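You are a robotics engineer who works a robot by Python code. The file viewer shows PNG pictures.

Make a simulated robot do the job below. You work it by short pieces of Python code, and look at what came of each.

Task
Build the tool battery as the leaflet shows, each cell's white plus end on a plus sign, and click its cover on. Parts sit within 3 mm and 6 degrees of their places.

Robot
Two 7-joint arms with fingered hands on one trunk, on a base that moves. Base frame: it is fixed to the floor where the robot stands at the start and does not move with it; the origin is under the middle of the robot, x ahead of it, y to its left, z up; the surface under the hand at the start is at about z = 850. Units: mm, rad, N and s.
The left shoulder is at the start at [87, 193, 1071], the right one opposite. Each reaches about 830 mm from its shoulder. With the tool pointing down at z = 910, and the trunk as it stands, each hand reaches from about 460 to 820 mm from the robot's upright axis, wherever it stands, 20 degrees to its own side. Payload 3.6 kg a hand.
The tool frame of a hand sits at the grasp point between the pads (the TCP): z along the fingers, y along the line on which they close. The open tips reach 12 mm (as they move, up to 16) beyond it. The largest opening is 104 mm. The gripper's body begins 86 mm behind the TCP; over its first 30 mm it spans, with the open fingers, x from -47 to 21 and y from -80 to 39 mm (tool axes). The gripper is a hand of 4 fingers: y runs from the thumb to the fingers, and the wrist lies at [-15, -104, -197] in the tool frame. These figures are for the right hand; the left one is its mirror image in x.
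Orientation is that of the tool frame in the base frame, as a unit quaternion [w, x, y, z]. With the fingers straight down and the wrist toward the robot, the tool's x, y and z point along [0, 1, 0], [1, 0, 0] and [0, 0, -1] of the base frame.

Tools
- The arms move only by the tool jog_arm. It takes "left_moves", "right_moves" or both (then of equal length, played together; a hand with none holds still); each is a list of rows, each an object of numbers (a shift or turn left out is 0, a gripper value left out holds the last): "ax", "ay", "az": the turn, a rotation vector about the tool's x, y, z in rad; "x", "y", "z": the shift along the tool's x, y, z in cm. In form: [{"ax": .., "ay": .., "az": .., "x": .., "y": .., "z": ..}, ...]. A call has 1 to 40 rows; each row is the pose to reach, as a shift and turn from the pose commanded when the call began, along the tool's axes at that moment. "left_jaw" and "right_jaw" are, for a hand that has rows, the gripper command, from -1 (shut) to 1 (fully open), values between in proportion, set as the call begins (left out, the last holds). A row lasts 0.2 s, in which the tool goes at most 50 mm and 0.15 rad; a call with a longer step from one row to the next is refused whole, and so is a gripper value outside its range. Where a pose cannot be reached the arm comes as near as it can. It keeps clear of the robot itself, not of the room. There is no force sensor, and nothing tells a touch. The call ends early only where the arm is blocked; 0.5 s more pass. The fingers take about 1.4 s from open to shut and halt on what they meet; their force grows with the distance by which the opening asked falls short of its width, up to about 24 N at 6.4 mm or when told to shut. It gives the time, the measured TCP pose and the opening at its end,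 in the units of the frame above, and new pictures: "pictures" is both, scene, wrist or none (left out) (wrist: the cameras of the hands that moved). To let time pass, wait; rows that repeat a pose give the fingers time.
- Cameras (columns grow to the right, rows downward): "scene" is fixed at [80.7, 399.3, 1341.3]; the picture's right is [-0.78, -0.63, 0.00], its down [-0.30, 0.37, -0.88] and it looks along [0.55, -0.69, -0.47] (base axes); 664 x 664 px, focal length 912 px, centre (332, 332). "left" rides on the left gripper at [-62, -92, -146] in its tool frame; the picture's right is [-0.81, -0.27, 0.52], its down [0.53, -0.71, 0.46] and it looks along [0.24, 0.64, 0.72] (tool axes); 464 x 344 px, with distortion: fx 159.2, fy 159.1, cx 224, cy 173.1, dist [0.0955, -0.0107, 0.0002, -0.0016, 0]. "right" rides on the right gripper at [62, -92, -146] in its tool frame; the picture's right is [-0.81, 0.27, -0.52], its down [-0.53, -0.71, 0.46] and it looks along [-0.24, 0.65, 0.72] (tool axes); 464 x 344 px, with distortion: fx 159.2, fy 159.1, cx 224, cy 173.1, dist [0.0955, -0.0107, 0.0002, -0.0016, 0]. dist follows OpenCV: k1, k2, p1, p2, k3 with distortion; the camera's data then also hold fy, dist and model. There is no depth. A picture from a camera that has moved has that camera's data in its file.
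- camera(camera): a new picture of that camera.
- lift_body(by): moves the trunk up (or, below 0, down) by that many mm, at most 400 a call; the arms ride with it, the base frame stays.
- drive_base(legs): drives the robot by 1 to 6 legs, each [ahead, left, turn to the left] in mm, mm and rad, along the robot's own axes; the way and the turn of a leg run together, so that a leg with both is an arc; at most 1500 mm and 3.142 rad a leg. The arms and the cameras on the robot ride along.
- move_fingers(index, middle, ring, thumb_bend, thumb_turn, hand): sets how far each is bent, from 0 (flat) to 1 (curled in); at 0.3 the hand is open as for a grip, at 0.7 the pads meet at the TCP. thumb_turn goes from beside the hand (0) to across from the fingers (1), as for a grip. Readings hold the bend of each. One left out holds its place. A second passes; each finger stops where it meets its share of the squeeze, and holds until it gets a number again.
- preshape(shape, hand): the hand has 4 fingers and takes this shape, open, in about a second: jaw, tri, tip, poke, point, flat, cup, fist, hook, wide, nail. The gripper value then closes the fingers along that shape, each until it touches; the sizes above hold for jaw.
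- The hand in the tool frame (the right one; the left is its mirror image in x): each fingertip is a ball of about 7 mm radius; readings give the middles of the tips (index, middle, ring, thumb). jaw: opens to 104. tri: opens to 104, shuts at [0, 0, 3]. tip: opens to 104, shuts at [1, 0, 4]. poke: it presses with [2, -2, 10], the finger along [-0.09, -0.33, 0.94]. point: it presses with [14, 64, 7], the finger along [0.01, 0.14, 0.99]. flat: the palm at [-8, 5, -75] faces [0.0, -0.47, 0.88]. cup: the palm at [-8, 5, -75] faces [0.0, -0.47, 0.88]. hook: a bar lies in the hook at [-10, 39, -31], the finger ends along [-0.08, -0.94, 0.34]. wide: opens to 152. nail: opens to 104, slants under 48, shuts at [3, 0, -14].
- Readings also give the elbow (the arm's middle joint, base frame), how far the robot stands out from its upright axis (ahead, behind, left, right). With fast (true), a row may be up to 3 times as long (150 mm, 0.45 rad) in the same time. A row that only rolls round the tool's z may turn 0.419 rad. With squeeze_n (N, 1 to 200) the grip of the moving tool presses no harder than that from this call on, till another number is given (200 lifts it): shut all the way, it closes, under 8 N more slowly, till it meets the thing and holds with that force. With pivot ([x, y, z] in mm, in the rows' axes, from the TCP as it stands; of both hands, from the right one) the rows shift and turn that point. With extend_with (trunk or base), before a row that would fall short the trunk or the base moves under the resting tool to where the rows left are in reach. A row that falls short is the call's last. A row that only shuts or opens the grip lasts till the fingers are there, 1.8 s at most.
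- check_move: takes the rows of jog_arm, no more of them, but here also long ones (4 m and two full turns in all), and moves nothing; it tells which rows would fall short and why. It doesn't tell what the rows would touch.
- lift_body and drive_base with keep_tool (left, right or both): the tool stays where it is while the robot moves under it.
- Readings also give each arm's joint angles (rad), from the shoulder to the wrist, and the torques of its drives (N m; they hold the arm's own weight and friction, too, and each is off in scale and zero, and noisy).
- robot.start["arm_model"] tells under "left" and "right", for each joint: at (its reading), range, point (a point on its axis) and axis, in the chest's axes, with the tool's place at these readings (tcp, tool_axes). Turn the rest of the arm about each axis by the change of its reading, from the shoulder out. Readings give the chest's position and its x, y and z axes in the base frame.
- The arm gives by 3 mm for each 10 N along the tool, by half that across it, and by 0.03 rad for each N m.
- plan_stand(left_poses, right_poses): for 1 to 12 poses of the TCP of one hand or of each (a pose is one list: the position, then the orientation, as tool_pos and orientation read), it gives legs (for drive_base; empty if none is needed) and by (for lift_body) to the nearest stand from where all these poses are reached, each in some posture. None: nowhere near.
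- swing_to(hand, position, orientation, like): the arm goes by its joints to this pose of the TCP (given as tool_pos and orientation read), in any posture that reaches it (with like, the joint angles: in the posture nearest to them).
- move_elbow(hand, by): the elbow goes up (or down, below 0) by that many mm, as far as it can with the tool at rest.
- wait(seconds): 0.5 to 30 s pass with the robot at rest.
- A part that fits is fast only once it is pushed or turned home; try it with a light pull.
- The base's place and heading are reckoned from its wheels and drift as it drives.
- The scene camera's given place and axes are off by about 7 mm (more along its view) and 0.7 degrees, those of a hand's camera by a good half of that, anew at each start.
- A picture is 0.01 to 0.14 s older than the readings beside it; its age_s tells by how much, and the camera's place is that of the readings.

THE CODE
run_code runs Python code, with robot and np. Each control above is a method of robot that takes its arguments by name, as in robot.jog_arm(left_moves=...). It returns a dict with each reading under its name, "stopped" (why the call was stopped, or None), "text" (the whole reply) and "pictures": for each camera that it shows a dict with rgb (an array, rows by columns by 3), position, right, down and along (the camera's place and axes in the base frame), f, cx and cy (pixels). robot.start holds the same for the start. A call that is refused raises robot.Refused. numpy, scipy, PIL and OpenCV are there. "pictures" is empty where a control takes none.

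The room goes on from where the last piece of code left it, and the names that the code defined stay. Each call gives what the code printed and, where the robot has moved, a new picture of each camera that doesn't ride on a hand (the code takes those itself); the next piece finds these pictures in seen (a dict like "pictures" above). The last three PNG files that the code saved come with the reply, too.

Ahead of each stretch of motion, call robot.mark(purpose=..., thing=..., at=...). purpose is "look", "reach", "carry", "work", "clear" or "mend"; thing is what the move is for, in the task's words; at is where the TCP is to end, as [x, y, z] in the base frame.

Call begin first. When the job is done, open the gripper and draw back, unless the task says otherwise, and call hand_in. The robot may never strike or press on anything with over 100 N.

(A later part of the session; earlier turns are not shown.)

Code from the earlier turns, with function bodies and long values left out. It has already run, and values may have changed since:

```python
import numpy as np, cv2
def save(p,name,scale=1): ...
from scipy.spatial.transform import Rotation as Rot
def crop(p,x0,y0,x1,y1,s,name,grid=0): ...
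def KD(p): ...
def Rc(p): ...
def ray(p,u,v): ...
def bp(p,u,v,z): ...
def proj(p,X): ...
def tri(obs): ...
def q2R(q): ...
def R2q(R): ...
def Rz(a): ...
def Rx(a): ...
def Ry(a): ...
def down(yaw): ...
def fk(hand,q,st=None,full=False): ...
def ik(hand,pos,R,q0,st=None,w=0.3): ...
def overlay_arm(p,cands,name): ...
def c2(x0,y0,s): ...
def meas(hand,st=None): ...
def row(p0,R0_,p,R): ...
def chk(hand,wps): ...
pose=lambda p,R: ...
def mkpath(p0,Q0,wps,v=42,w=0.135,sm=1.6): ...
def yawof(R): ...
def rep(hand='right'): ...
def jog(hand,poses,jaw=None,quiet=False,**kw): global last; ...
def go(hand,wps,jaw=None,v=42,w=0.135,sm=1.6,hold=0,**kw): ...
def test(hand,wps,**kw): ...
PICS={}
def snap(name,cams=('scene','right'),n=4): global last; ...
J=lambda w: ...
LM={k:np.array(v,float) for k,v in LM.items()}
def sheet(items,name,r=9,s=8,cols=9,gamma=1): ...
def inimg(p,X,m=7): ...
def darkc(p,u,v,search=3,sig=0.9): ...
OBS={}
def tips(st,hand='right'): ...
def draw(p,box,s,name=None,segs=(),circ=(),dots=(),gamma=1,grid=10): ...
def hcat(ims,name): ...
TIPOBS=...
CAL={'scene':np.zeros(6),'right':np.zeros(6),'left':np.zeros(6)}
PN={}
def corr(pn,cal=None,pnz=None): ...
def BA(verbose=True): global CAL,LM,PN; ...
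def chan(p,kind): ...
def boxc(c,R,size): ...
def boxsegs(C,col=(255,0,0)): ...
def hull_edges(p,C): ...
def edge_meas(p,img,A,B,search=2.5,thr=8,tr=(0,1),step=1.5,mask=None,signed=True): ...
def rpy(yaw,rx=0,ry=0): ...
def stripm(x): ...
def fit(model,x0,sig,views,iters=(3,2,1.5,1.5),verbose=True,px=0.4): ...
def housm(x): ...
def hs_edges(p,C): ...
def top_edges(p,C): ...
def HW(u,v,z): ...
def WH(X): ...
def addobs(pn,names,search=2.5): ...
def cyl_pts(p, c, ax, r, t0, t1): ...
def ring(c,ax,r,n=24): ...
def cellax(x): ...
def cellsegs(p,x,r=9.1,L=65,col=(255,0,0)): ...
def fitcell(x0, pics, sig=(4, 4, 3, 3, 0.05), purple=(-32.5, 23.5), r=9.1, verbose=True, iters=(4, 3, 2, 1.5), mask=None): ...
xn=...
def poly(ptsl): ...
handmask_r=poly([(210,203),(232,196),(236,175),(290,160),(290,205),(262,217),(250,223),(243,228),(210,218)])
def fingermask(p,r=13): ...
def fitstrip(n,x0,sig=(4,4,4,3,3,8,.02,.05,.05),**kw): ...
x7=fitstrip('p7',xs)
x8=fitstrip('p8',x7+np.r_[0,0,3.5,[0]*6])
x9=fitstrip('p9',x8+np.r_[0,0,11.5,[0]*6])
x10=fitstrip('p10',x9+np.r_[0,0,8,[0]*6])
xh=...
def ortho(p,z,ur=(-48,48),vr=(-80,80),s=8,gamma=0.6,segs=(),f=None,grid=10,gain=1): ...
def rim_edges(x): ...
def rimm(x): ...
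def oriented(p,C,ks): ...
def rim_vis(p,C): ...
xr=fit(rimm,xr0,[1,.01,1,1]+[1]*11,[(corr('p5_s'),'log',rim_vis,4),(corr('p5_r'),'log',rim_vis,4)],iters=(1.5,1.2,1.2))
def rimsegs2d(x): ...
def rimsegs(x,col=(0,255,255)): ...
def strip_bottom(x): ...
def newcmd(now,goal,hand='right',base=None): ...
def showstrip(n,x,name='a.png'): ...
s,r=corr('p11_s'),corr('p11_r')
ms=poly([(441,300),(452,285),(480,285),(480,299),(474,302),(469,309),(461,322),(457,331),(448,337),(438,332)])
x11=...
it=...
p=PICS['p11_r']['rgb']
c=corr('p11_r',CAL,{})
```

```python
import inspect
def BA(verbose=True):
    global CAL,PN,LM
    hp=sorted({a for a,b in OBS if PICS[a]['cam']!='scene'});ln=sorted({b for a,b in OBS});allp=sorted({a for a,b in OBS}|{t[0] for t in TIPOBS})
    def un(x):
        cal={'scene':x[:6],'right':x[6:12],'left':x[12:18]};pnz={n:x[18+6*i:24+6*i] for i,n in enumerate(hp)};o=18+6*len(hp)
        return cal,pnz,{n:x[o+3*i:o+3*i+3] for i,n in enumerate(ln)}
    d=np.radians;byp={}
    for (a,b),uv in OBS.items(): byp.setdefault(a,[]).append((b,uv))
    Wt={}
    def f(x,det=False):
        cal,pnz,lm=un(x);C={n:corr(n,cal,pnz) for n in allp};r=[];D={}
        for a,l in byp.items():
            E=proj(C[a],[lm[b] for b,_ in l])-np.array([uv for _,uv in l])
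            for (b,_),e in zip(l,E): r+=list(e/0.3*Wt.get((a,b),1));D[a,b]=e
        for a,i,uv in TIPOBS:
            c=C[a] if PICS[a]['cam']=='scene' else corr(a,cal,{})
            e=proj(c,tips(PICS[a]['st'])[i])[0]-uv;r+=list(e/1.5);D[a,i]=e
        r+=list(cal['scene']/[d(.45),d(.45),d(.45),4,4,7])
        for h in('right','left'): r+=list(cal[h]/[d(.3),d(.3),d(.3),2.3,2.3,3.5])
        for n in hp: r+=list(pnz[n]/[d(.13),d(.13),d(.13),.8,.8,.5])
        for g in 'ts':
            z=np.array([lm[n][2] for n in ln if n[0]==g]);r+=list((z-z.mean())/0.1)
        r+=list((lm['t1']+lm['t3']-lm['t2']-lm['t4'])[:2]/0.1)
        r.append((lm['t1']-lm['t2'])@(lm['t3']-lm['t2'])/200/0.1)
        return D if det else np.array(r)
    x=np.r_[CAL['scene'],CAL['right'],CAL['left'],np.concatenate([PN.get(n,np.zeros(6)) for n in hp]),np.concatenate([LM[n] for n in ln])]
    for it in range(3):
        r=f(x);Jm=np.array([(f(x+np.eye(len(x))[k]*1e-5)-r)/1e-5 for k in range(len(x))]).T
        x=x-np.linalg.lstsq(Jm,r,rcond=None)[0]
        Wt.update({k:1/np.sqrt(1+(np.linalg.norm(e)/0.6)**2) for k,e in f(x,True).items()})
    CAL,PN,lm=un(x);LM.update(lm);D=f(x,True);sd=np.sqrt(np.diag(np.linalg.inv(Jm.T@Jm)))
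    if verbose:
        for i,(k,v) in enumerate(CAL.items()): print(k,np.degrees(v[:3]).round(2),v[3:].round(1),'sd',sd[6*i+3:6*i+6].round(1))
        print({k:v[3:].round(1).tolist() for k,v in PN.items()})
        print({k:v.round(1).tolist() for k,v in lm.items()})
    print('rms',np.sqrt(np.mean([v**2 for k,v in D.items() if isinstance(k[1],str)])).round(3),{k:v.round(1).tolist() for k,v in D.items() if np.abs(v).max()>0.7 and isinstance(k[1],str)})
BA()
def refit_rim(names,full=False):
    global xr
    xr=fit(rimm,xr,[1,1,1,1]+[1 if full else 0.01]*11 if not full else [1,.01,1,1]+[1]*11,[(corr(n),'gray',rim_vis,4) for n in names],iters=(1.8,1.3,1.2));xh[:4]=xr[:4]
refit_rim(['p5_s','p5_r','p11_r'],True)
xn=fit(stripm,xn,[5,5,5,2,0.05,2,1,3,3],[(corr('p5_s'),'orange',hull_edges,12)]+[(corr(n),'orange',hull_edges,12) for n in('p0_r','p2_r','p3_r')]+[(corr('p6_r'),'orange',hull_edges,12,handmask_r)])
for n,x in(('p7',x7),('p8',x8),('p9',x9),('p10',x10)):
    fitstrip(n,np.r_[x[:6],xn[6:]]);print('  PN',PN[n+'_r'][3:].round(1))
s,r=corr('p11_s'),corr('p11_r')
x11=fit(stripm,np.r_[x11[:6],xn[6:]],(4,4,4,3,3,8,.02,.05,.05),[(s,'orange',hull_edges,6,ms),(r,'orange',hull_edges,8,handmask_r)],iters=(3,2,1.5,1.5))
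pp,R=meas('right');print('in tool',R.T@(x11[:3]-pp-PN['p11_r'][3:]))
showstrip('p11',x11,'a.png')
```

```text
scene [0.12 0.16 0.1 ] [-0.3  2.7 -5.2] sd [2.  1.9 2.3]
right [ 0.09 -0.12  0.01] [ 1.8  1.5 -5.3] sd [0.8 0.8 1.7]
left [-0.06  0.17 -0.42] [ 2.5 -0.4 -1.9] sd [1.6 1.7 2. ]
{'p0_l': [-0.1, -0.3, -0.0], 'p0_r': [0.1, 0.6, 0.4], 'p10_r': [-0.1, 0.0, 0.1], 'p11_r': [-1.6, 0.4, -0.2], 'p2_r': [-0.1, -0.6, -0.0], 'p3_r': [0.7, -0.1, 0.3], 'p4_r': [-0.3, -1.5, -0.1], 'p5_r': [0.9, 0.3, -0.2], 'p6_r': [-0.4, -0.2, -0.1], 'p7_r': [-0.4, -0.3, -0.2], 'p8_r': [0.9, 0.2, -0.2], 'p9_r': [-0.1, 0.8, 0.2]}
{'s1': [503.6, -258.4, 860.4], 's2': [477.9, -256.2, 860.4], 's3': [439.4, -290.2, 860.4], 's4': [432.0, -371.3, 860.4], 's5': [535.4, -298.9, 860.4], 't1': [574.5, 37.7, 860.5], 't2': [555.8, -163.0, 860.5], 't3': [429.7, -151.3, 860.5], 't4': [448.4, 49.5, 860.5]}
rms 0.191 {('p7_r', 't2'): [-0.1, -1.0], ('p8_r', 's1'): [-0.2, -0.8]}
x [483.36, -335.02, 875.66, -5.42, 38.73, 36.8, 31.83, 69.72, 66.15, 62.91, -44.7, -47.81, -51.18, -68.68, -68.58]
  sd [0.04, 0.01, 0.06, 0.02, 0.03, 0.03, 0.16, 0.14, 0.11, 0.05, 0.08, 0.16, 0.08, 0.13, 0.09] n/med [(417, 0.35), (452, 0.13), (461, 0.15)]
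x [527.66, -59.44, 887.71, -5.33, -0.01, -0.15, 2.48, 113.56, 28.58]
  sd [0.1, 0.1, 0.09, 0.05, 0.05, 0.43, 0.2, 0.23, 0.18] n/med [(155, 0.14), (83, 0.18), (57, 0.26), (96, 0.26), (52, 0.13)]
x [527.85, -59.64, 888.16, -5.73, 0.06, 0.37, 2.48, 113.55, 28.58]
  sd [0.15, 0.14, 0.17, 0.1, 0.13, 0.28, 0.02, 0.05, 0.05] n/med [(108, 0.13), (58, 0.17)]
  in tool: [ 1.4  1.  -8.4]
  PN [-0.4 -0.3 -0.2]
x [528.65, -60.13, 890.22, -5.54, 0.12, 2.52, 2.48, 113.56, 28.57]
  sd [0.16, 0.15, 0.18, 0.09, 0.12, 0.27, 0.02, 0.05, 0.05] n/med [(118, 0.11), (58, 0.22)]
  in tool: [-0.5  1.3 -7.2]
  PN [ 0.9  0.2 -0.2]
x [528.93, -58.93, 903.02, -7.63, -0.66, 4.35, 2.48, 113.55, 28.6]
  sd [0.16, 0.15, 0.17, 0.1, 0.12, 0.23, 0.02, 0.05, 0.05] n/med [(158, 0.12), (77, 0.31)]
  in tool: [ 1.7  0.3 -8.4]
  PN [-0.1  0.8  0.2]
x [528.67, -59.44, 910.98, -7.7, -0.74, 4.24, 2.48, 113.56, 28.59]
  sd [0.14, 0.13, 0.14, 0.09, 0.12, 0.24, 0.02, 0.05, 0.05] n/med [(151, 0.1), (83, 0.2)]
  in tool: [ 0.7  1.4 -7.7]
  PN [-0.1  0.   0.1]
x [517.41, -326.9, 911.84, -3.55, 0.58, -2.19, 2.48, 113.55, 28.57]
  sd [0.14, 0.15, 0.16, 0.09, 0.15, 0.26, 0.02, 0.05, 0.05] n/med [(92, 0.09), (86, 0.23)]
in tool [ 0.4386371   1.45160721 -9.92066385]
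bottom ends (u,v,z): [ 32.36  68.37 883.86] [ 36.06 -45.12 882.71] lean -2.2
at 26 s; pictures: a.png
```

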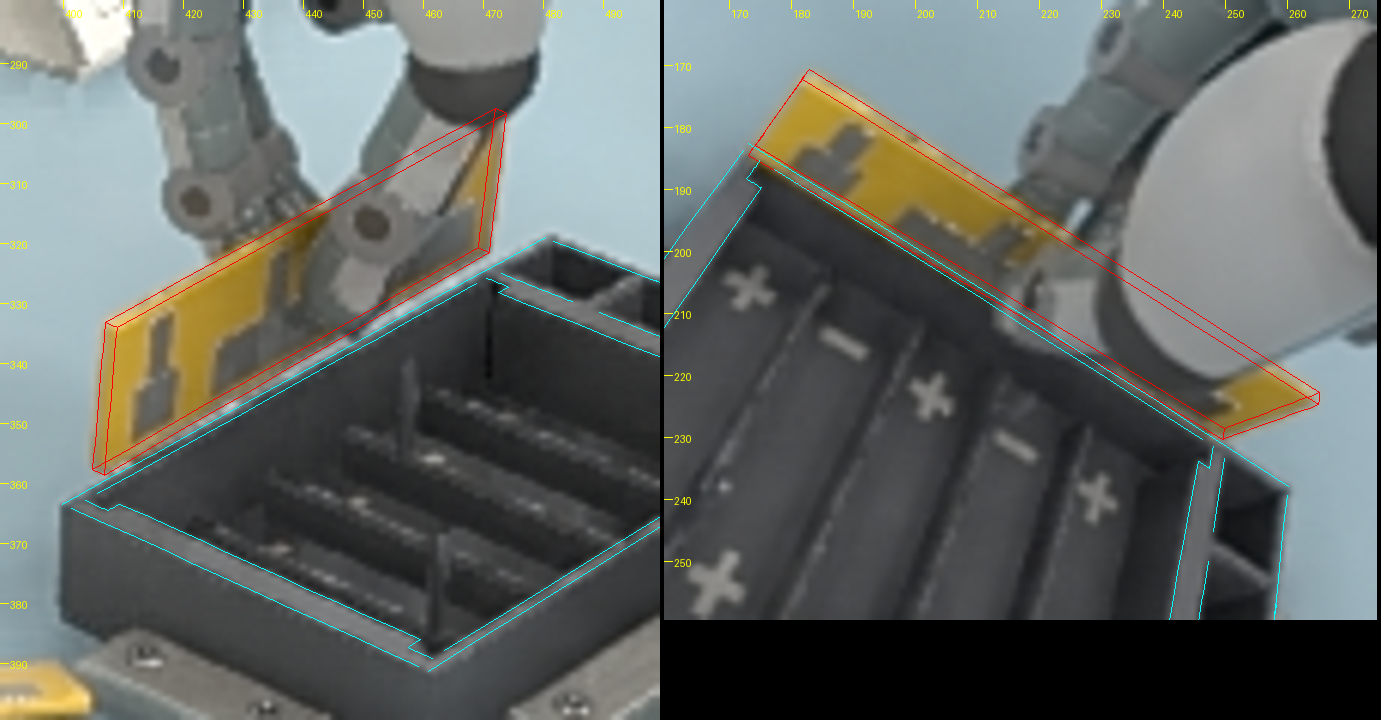

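```python
def moved(p,e,about):
    dR=Rot.from_rotvec(np.radians(e[3:6])).as_matrix();R=dR@Rc(p);o=dict(p)
    o.update(position=about+e[:3]+dR@(p['position']-about),right=R[:,0],down=R[:,1],along=R[:,2]);return o
def onrim(pn,mask=None,ks=None,verbose=True):
    p=corr(pn);C0=rimm(xr);c=np.array(xr[:3])
    def model(e): return c+e[:3]+(C0-c)@Rot.from_rotvec(np.radians(e[3:6])).as_matrix().T
    sg=[1,1,.3,.1,.1,.2] if p['cam']!='scene' else [1,1,.3,.02,.02,.05]
    e=fit(model,np.zeros(6),sg,[(p,'gray',ks or rim_vis,4,mask)],iters=(2,1.3,1.2),verbose=verbose)
    dR=Rot.from_rotvec(np.radians(e[3:6])).as_matrix().T;R=dR@Rc(p);o=dict(p)
    o.update(position=c+dR@(p['position']-c-e[:3]),right=R[:,0],down=R[:,1],along=R[:,2]);return o
xr=fit(rimm,xr,[1,.01,1,1]+[1]*11,[(corr(n),'gray',rim_vis,4) for n in('p5_r','p11_r','p0_r','p2_r')],iters=(1.8,1.3,1.2));xh[:4]=xr[:4]
s=onrim('p11_s');r=onrim('p11_r')
x11=fit(stripm,np.r_[x11[:6],xn[6:]],(4,4,4,3,3,8,.02,.05,.05),[(s,'orange',hull_edges,6,ms),(r,'orange',hull_edges,8,handmask_r)],iters=(3,2,1.5,1.5))
pp,R=meas('right');print('in tool',R.T@(x11[:3]-pp-PN['p11_r'][3:]))
def showstrip(s,r,x,name='a.png',bs=(390,280,500,400),br=(160,160,275,260)):
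    sg=boxsegs(stripm(x))+rimsegs(xr)
    hcat([draw(s,bs,660/(bs[2]-bs[0]),segs=sg,gamma=0.7),draw(r,br,710/(br[2]-br[0]),segs=sg,gamma=0.7)],name)
    b,R=strip_bottom(x);print('bottom ends (u,v,z):',WH(b+R[:,1]*x[7]/2).round(2),WH(b-R[:,1]*x[7]/2).round(2),'lean',round(x[5],1),'slot v',xr[8].round(1),xr[11].round(1))
showstrip(s,r,x11)
ortho(s,xh[2],gain=1.8,gamma=0.8,segs=rimsegs2d(xr)).save('b.png');ortho(r,xh[2],gain=1.8,gamma=0.8,segs=rimsegs2d(xr)).save('c.png')
```

```text
x [483.6, -335.02, 875.28, -5.4, 38.91, 36.92, 31.95, 69.71, 66.14, 62.9, -44.81, -47.9, -51.3, -68.65, -68.55]
  sd [0.05, 0.01, 0.1, 0.02, 0.04, 0.04, 0.16, 1.0, 0.11, 0.05, 0.09, 0.17, 0.1, 0.14, 0.11] n/med [(447, 0.13), (454, 0.12), (259, 0.3), (158, 0.15)]
x [-0.93, 0.44, 0.88, -0.05, 0.0, -0.03]
  sd [0.19, 0.35, 0.22, 0.02, 0.02, 0.04] n/med [(425, 0.22)]
x [0.03, -0.06, -0.12, 0.02, 0.03, -0.02]
  sd [0.04, 0.06, 0.11, 0.08, 0.08, 0.04] n/med [(452, 0.11)]
x [517.88, -326.84, 911.36, -3.6, 0.52, -2.28, 2.48, 113.56, 28.57]
  sd [0.15, 0.16, 0.16, 0.09, 0.15, 0.26, 0.02, 0.05, 0.05] n/med [(91, 0.11), (86, 0.21)]
in tool [ 0.51412314  1.88295574 -9.4045626 ]
bottom ends (u,v,z): [ 32.71  68.41 883.32] [ 36.27 -45.09 882.29] lean -2.3 slot v 66.1 -47.9
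at 26 s; pictures: a.png, b.png, c.png
```

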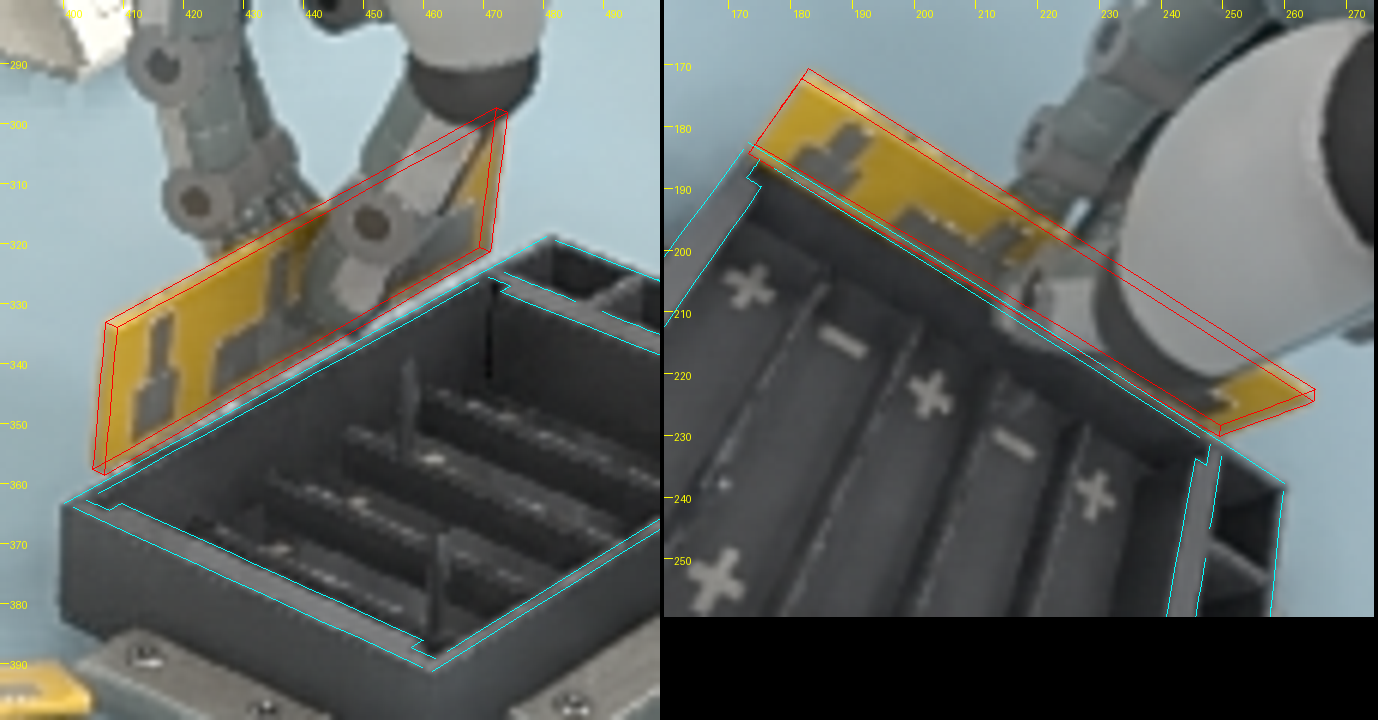

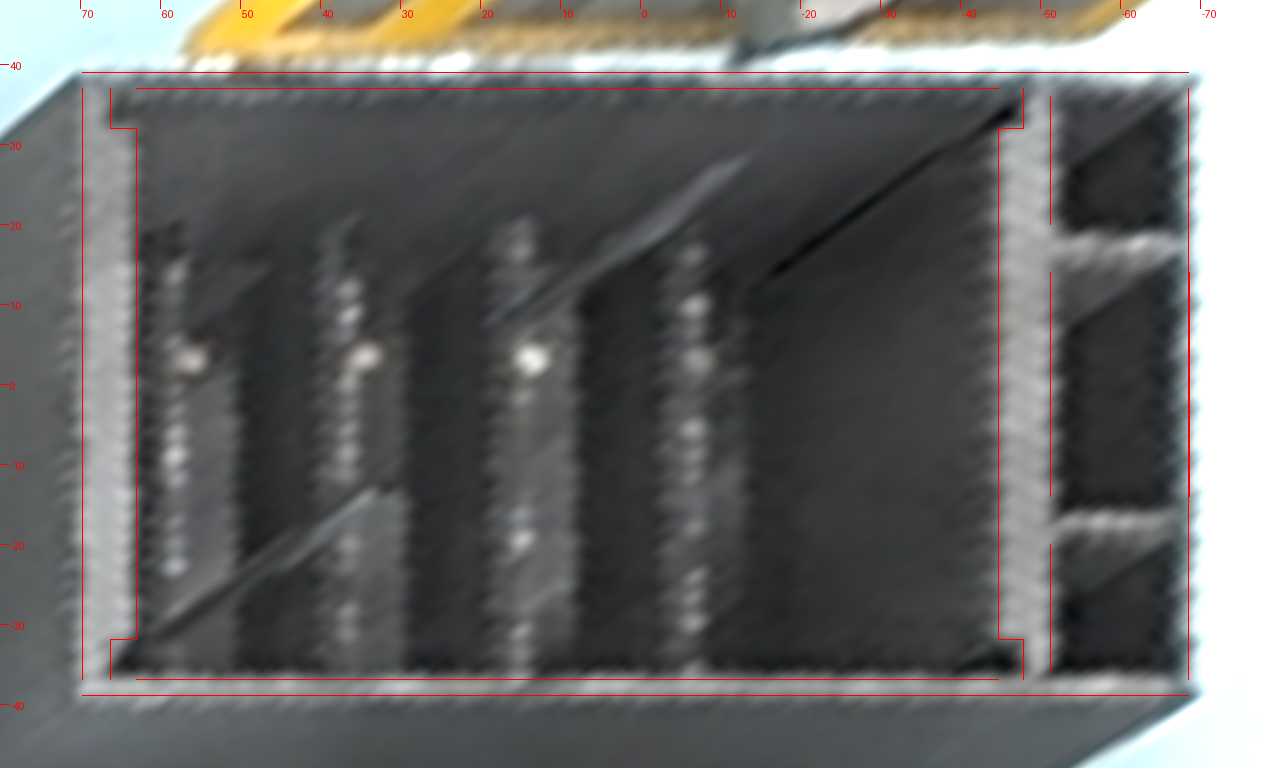

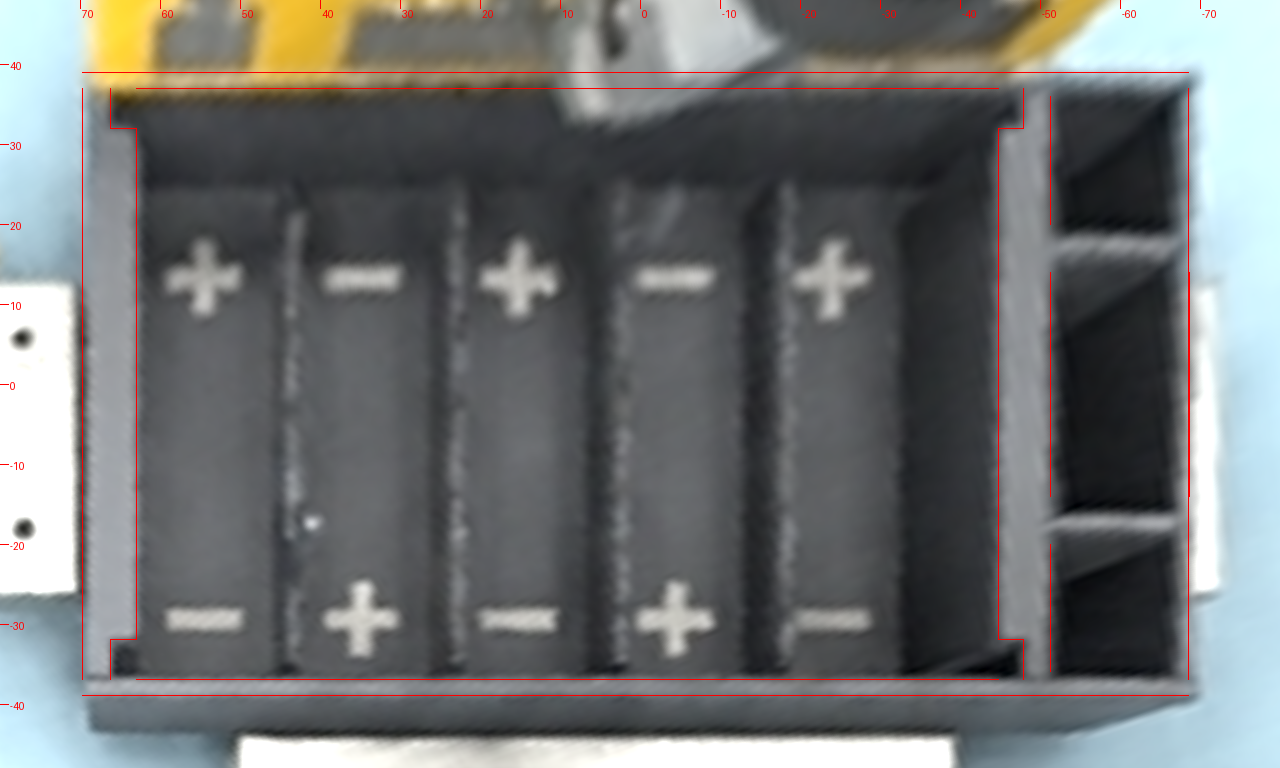

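```python
VS=(xr[8]+xr[11])/2
now=strip_bottom(x11)
p,R=newcmd(now,(HW(34.0,VS+0.4,877.2),rpy(xh[3],0.3,0.5)))
go('right',[(p,R)],v=3,sm=1)
snap('p12')
def shiftpoly(pl,d): return poly([(a+d[0],b+d[1]) for a,b in pl])
MS=[(441,300),(452,285),(480,285),(480,299),(474,302),(469,309),(461,322),(457,331),(448,337),(438,332)];MS0=proj(corr('p11_s'),meas('right',PICS['p11_s']['st'])[0])[0]
def measure_strip(n,x0,iters=(3,2,1.5,1.5),**kw):
    addobs(n+'_r',['s2','s3','s4'],search=4)
    d=proj(corr(n+'_s'),meas('right',PICS[n+'_s']['st'])[0])[0]-MS0
    def covered(p):
        C=stripm(x0);U=proj(p,C).astype(np.float32);h=cv2.convexHull(U)
        t=proj(p,meas('right',p['st'])[0])[0]
        return lambda u: cv2.pointPolygonTest(h,(float(u[0]),float(u[1])),True)>-2.5 or np.hypot(*(u-t))<22
    s=onrim(n+'_s',covered(corr(n+'_s')),verbose=False);r=onrim(n+'_r',covered(corr(n+'_r')))
    x=fit(stripm,x0,(4,4,4,3,3,8,.02,.05,.05),[(s,'orange',hull_edges,6,shiftpoly(MS,d)),(r,'orange',hull_edges,8,handmask_r)],iters=iters)
    showstrip(s,r,x,**kw);return x,s,r
x12,s,r=measure_strip('p12',np.r_[HW(34.3,VS+.4,877.2+28.6),xh[3],0.3,0.5,xn[6:]])
hcat([draw(s,(395,295,490,380),7.5,gamma=0.7),draw(r,(165,160,275,245),6,gamma=0.7)],'b.png')
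```

```text
t=26.7 stop=None pos=[ 519.5 -329.4  897.7] err=[2.9 1.5 1. ] roterr=[-0.05 -0.39  0.08] yaw=-4.5 w=0.0
  q [1.798, 1.396, -1.1, 2.089, 1.094, -1.197, 0.822] tq [9.46, 4.76, 7.15, 1.77, -0.65, 0.41, 0.01] elb [167.7, -492.8, 1053.6] chest [70.0, 1.1, 1083.5]
  tips [[8.2, 6.6, 4.4], [-8.4, 7.7, 3.8], [-25.9, -4.3, -64.9], [0.2, -7.1, 2.6]] [0.7, 0.7, 1.0, 0.7, 1.0]
x [-0.43, 0.55, -0.13, 0.02, 0.06, 0.1]
  sd [0.03, 0.06, 0.13, 0.09, 0.09, 0.04] n/med [(370, 0.11)]
x [518.86, -329.62, 905.59, -5.38, 1.07, 1.51, 2.48, 113.56, 28.58]
  sd [0.13, 0.15, 0.15, 0.09, 0.14, 0.27, 0.02, 0.05, 0.05] n/med [(101, 0.14), (89, 0.25)]
bottom ends (u,v,z): [ 33.82  65.99 878.09] [ 33.86 -47.55 875.96] lean 1.5 slot v 66.1 -47.9
at 27 s; pictures: scene, a.png, b.png
```

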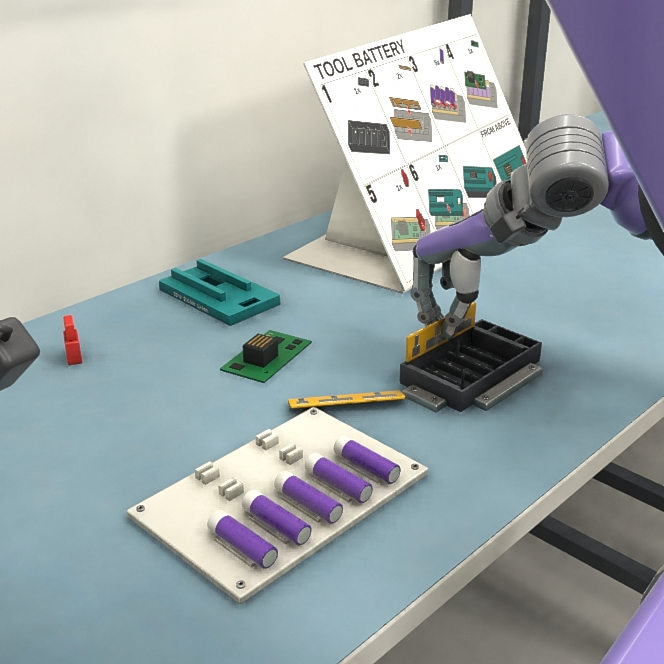

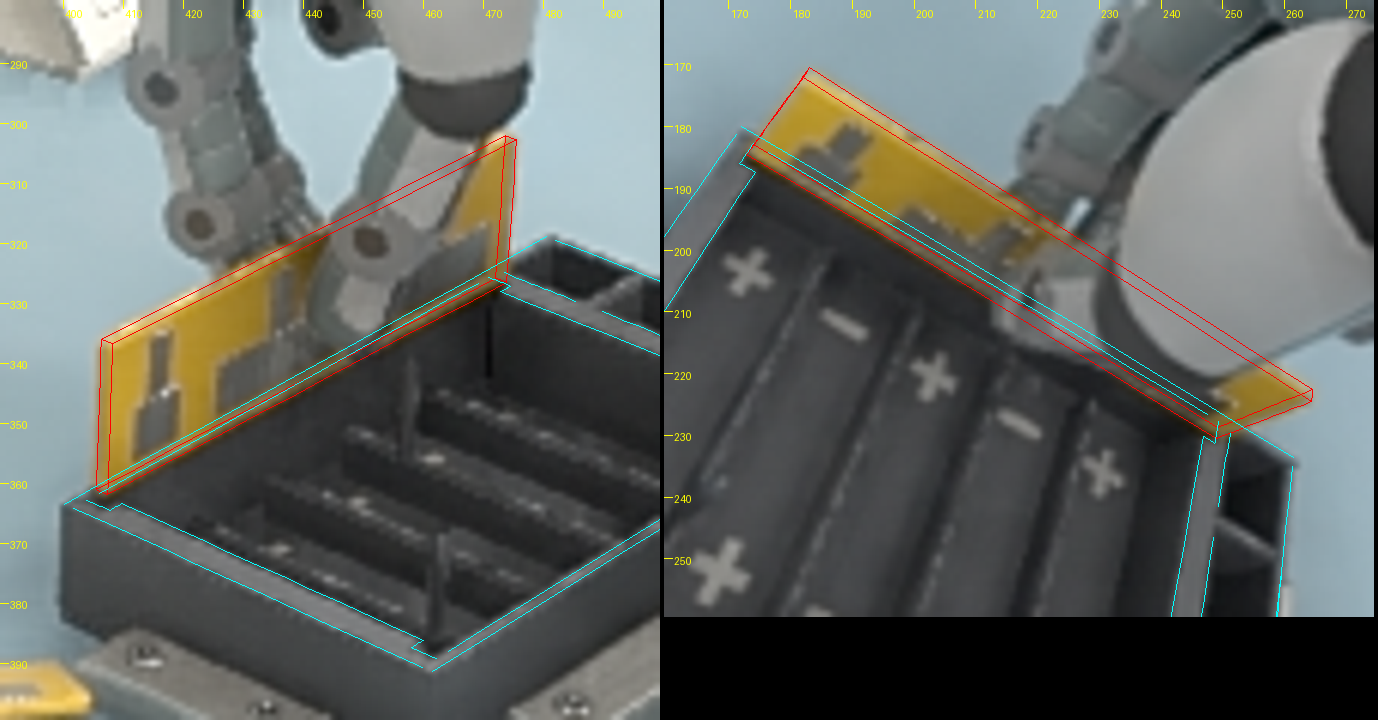

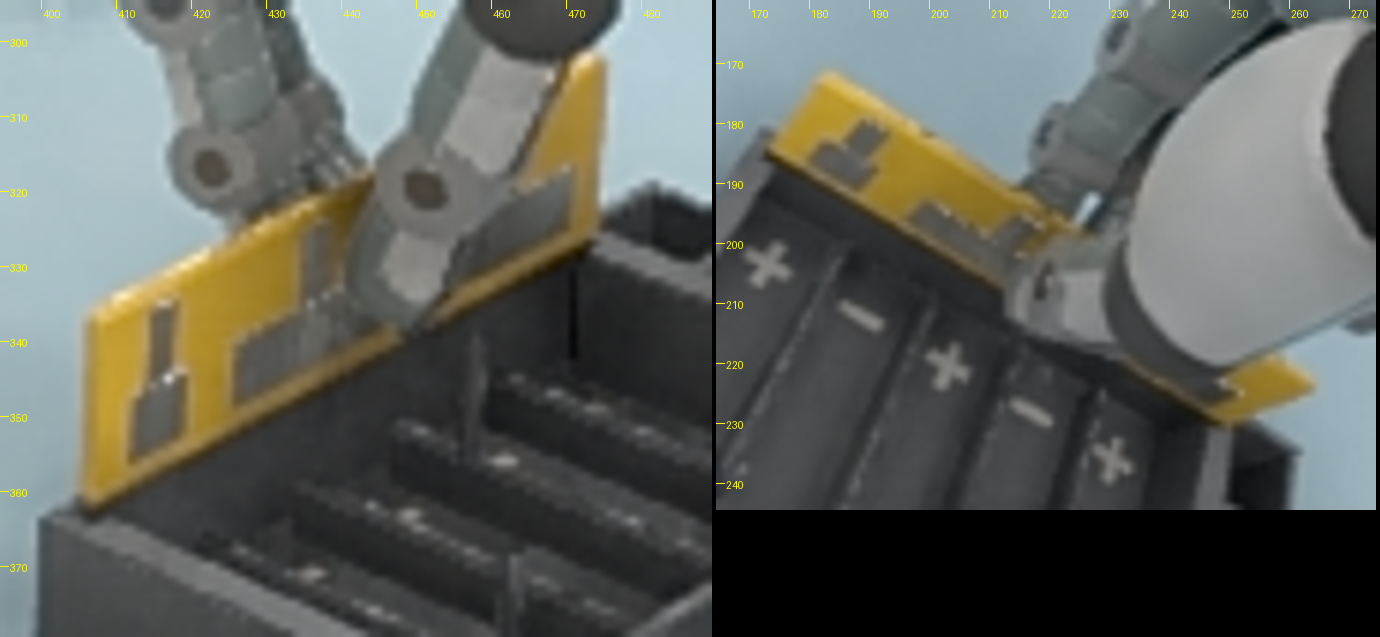

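```python
p,R=newcmd(strip_bottom(x12),(HW(34.1,VS+0.2,873),rpy(xh[3],0.8,1.0)))
go('right',[(p,R)],v=2,sm=1)
snap('p13')
x13,s,r=measure_strip('p13',np.r_[HW(34.6,VS,873+28.6),xh[3],0.8,1,xn[6:]])
hcat([draw(s,(395,295,490,380),7.5,gamma=0.7),draw(r,(165,160,275,245),6,gamma=0.7)],'b.png')
```

```text
t=27.8 stop=None pos=[ 517.3 -330.3  892.6] err=[ 0.6  0.4 -0.1] roterr=[ 0.01 -0.14  0.26] yaw=-4.3 w=0.0
  q [1.785, 1.405, -1.105, 2.101, 1.075, -1.183, 0.831] tq [9.15, 5.7, 6.66, 1.96, -0.7, 0.43, 0.11] elb [164.1, -496.1, 1054.2] chest [70.0, 1.1, 1083.5]
  tips [[8.2, 6.6, 4.4], [-8.4, 7.7, 3.8], [-25.9, -4.3, -64.9], [0.2, -7.1, 2.6]] [0.7, 0.7, 1.0, 0.7, 1.0]
x [-0.56, 0.29, 0.23, -0.02, 0.04, 0.05]
  sd [0.03, 0.06, 0.13, 0.09, 0.09, 0.04] n/med [(369, 0.1)]
x [517.04, -330.55, 901.35, -3.79, 3.02, 0.29, 2.48, 113.56, 28.59]
  sd [0.14, 0.15, 0.16, 0.09, 0.15, 0.27, 0.02, 0.05, 0.05] n/med [(94, 0.15), (85, 0.26)]
bottom ends (u,v,z): [ 31.1   65.78 875.79] [ 34.27 -47.58 869.81] lean 0.3 slot v 66.1 -47.9
at 28 s; pictures: scene, a.png, b.png
```

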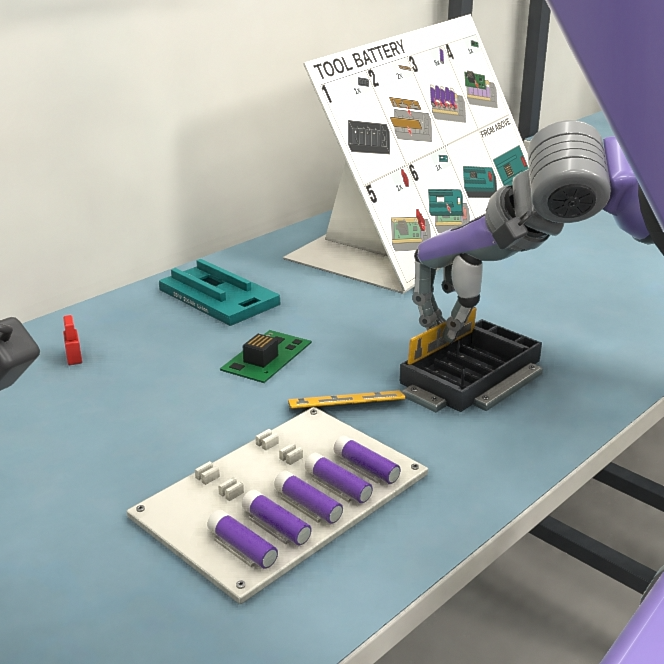

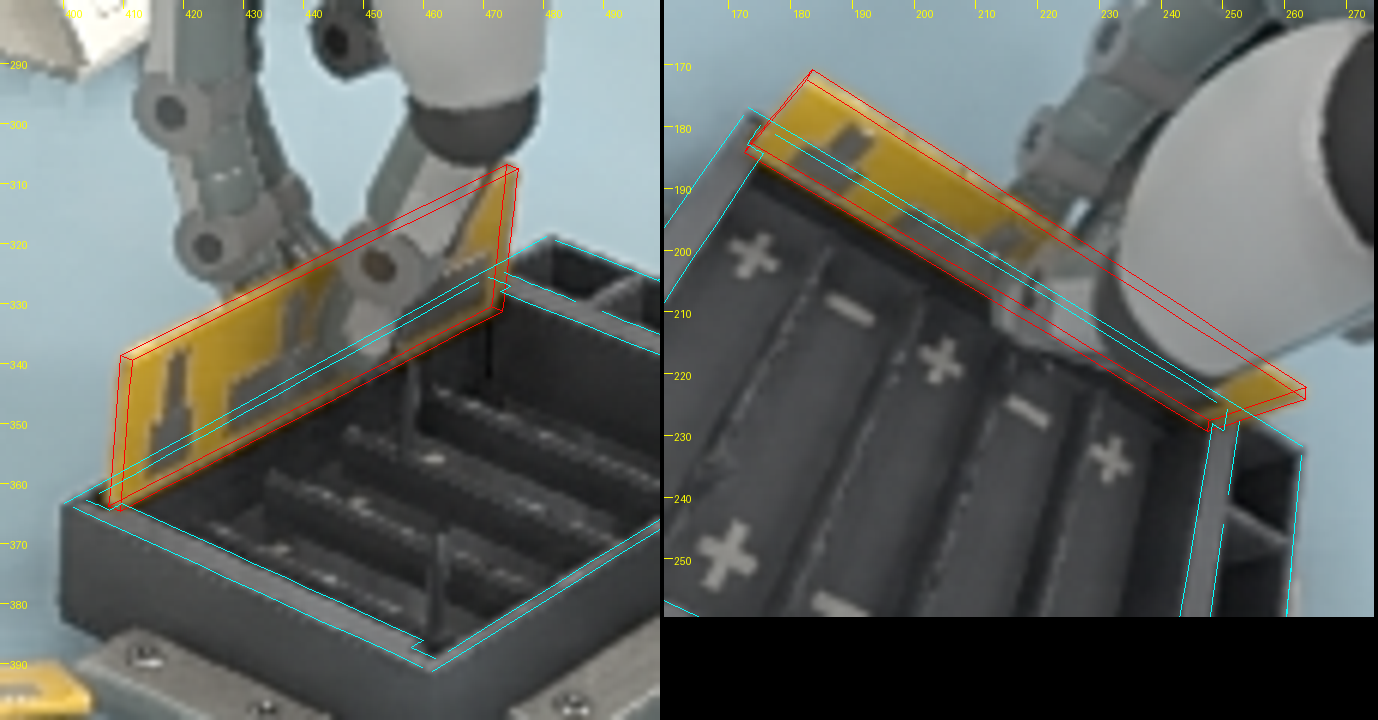

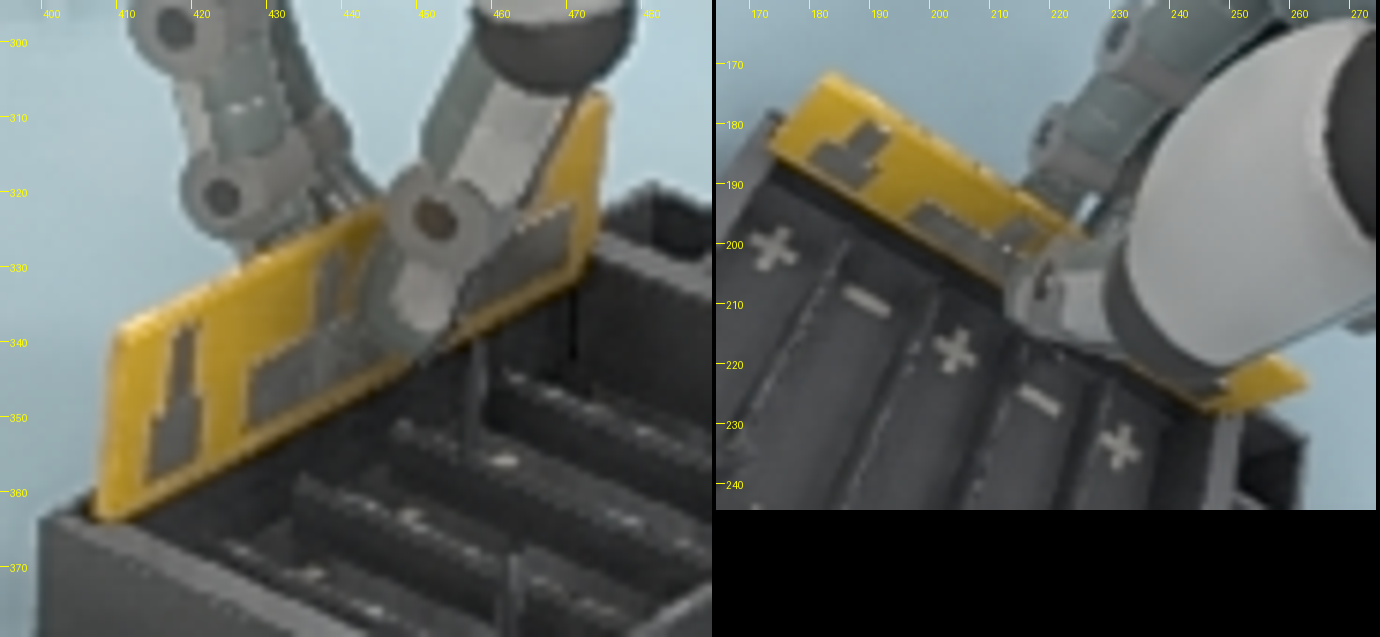

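```python
now=strip_bottom(x13)
w1=newcmd(now,(HW(34.9,VS,873.0),rpy(xh[3]-0.3,2.8,0.5)))
w2=newcmd(now,(HW(34.9,VS,870.5),rpy(xh[3]-0.3,0.5,0.5)))
jog('right',[w1,w1,w2])
snap('p14')
x14,s,r=measure_strip('p14',np.r_[HW(34.6,VS,870.5+28.6),xh[3],0.8,1,xn[6:]])
hcat([draw(s,(395,295,490,380),7.5,gamma=0.7),draw(r,(165,160,275,245),6,gamma=0.7)],'b.png')
```

```text
t=28.7 stop=None pos=[ 519.2 -329.1  890.5] err=[0.2 0.9 0.1] roterr=[-0.02  0.03 -0.08] yaw=-6.4 w=0.0
  q [1.791, 1.365, -1.108, 2.108, 1.018, -1.26, 0.876] tq [10.48, 5.44, 6.81, 1.74, -0.72, 0.24, 0.06] elb [174.3, -494.5, 1052.2] chest [70.3, 1.2, 1083.5]
  tips [[9.4, 7.2, 4.5], [-8.4, 7.7, 3.8], [-25.9, -4.3, -64.9], [0.2, -7.1, 2.6]] [0.7, 0.7, 1.0, 0.7, 1.0]
x [-0.71, -0.12, -1.08, 0.2, 0.01, -0.19]
  sd [0.03, 0.06, 0.14, 0.09, 0.09, 0.04] n/med [(371, 0.11)]
x [519.4, -328.27, 899.04, -5.8, -1.46, 1.31, 2.48, 113.56, 28.58]
  sd [0.16, 0.19, 0.18, 0.11, 0.16, 0.28, 0.02, 0.05, 0.05] n/med [(92, 0.14), (85, 0.33)]
bottom ends (u,v,z): [ 34.75  66.12 869.03] [ 33.95 -47.4  871.93] lean 1.3 slot v 66.1 -47.9
at 29 s; pictures: scene, a.png, b.png
```

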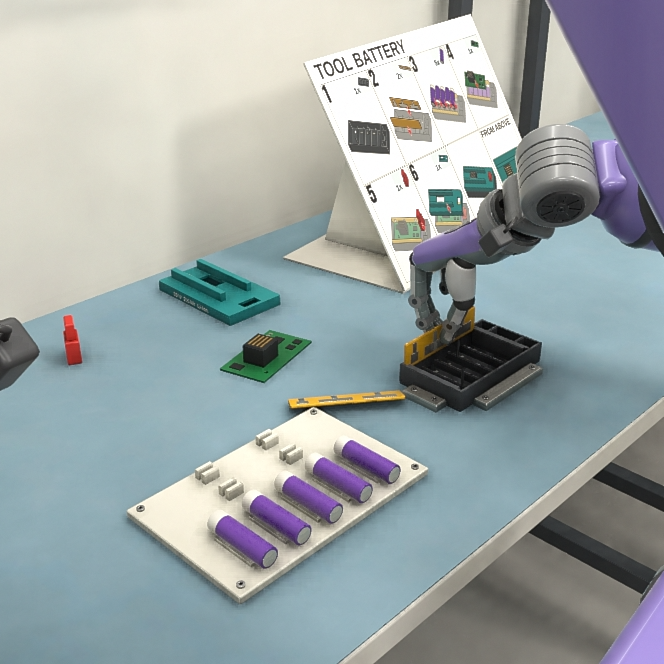

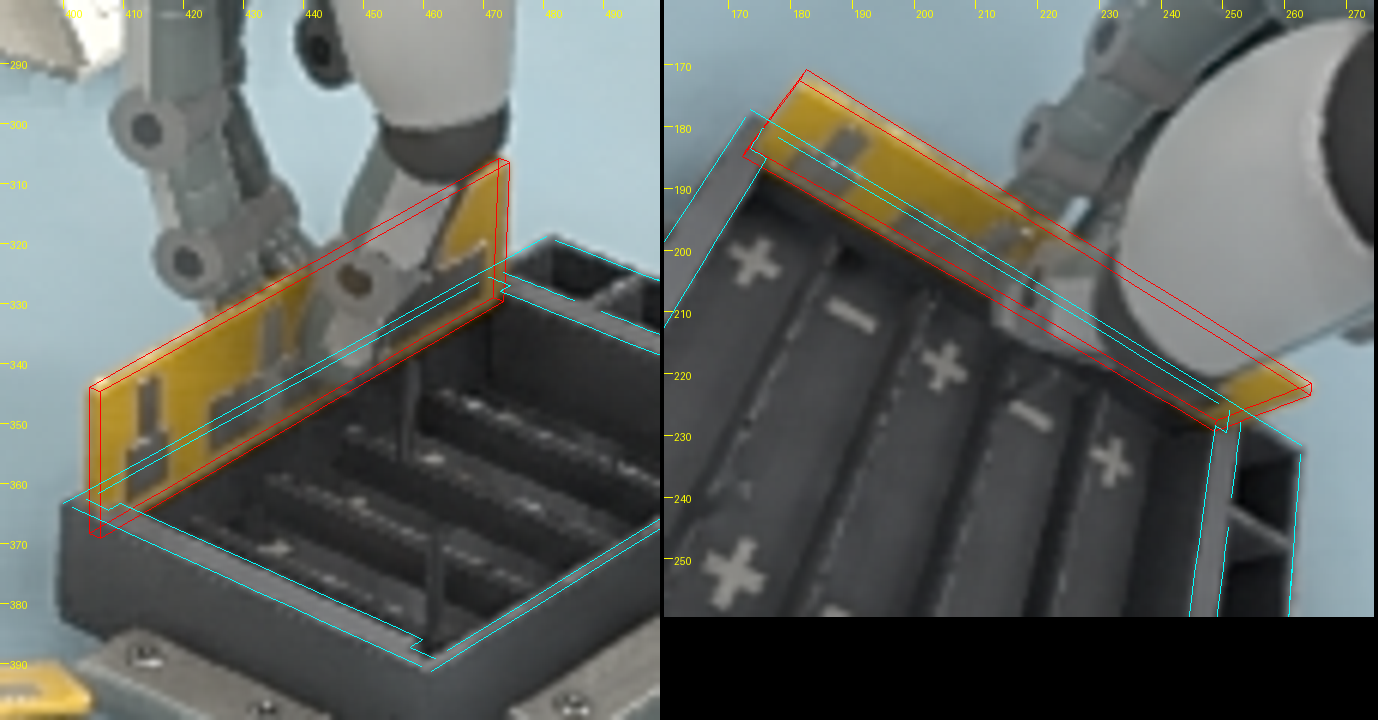

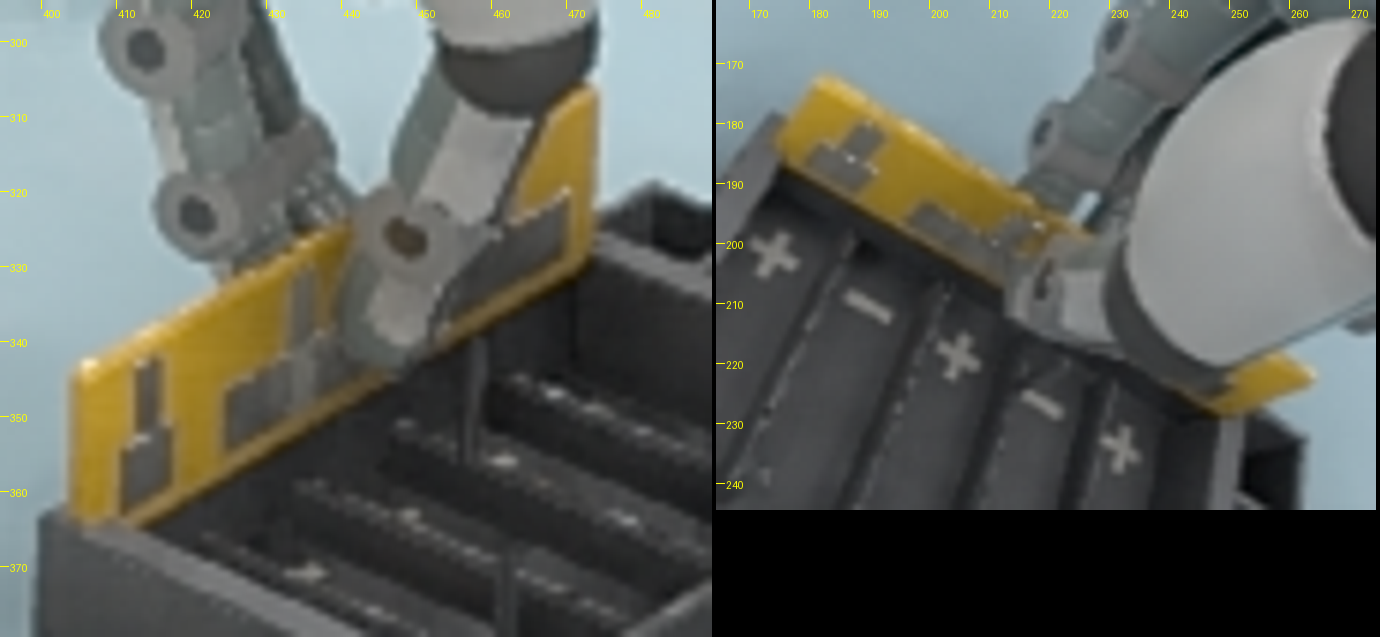

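```python
p,R=newcmd(strip_bottom(x14),(HW(34.4,VS+0.1,866),rpy(xh[3],-0.2,0.5)))
go('right',[(p,R)],v=3,sm=1)
robot.mark(purpose='clear',thing='second contact strip',at=(p+[0,0,9]).tolist())
jog('right',[(p,R)]*2+[(p+[0,0,4],R),(p+[0,0,9],R)],jaw=J(10))
snap('p15')
x15,s,r=measure_strip('p15',np.r_[HW(34.6,VS,854.5+28.6),xh[3],0,0,xn[6:]],iters=(5,3,2,1.5))
hcat([draw(s,(395,295,490,380),7.5,gamma=0.7),draw(r,(165,160,275,245),6,gamma=0.7)],'b.png')
```

```text
t=29.5 stop=None pos=[ 518.4 -331.   885.8] err=[-0.4 -0.4 -0.1] roterr=[0.12 0.16 0.03] yaw=-6.0 w=0.0
  q [1.77, 1.391, -1.11, 2.112, 1.019, -1.204, 0.88] tq [9.4, 5.8, 6.9, 2.46, -0.59, 0.37, 0.04] elb [167.9, -491.7, 1049.6] chest [69.9, -0.9, 1082.4]
  tips [[9.4, 7.2, 4.5], [-8.4, 7.7, 3.8], [-25.9, -4.3, -64.9], [0.2, -7.1, 2.6]] [0.7, 0.7, 1.0, 0.7, 1.0]
t=31.4 stop=None pos=[ 518.  -331.7  894.3] err=[-0.8 -1.1 -0.6] roterr=[0.12 0.16 0.03] yaw=-6.0 w=7.5
  q [1.784, 1.389, -1.096, 2.112, 1.038, -1.225, 0.867] tq [9.54, 4.79, 6.68, 1.75, -0.55, 0.21, 0.05] elb [165.4, -494.5, 1051.5] chest [69.9, -0.8, 1082.4]
  tips [[9.0, 11.9, 3.9], [-7.6, 11.6, 3.7], [-25.3, -7.1, -54.9], [0.1, -13.3, 3.3]] [0.66, 0.65, 0.95, 0.67, 1.0]
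x [-0.28, 0.87, -0.26, 0.05, 0.03, -0.14]
  sd [0.03, 0.06, 0.14, 0.09, 0.09, 0.04] n/med [(357, 0.1)]
x [519.72, -329.14, 883.35, -5.27, 0.56, 1.07, 2.48, 113.56, 28.58]
  sd [0.18, 0.21, 0.2, 0.13, 0.21, 0.37, 0.02, 0.05, 0.05] n/med [(66, 0.12), (48, 0.22)]
bottom ends (u,v,z): [ 34.75  66.31 855.32] [ 34.99 -47.25 854.22] lean 1.1 slot v 66.1 -47.9
at 31 s; pictures: scene, a.png, b.png
```

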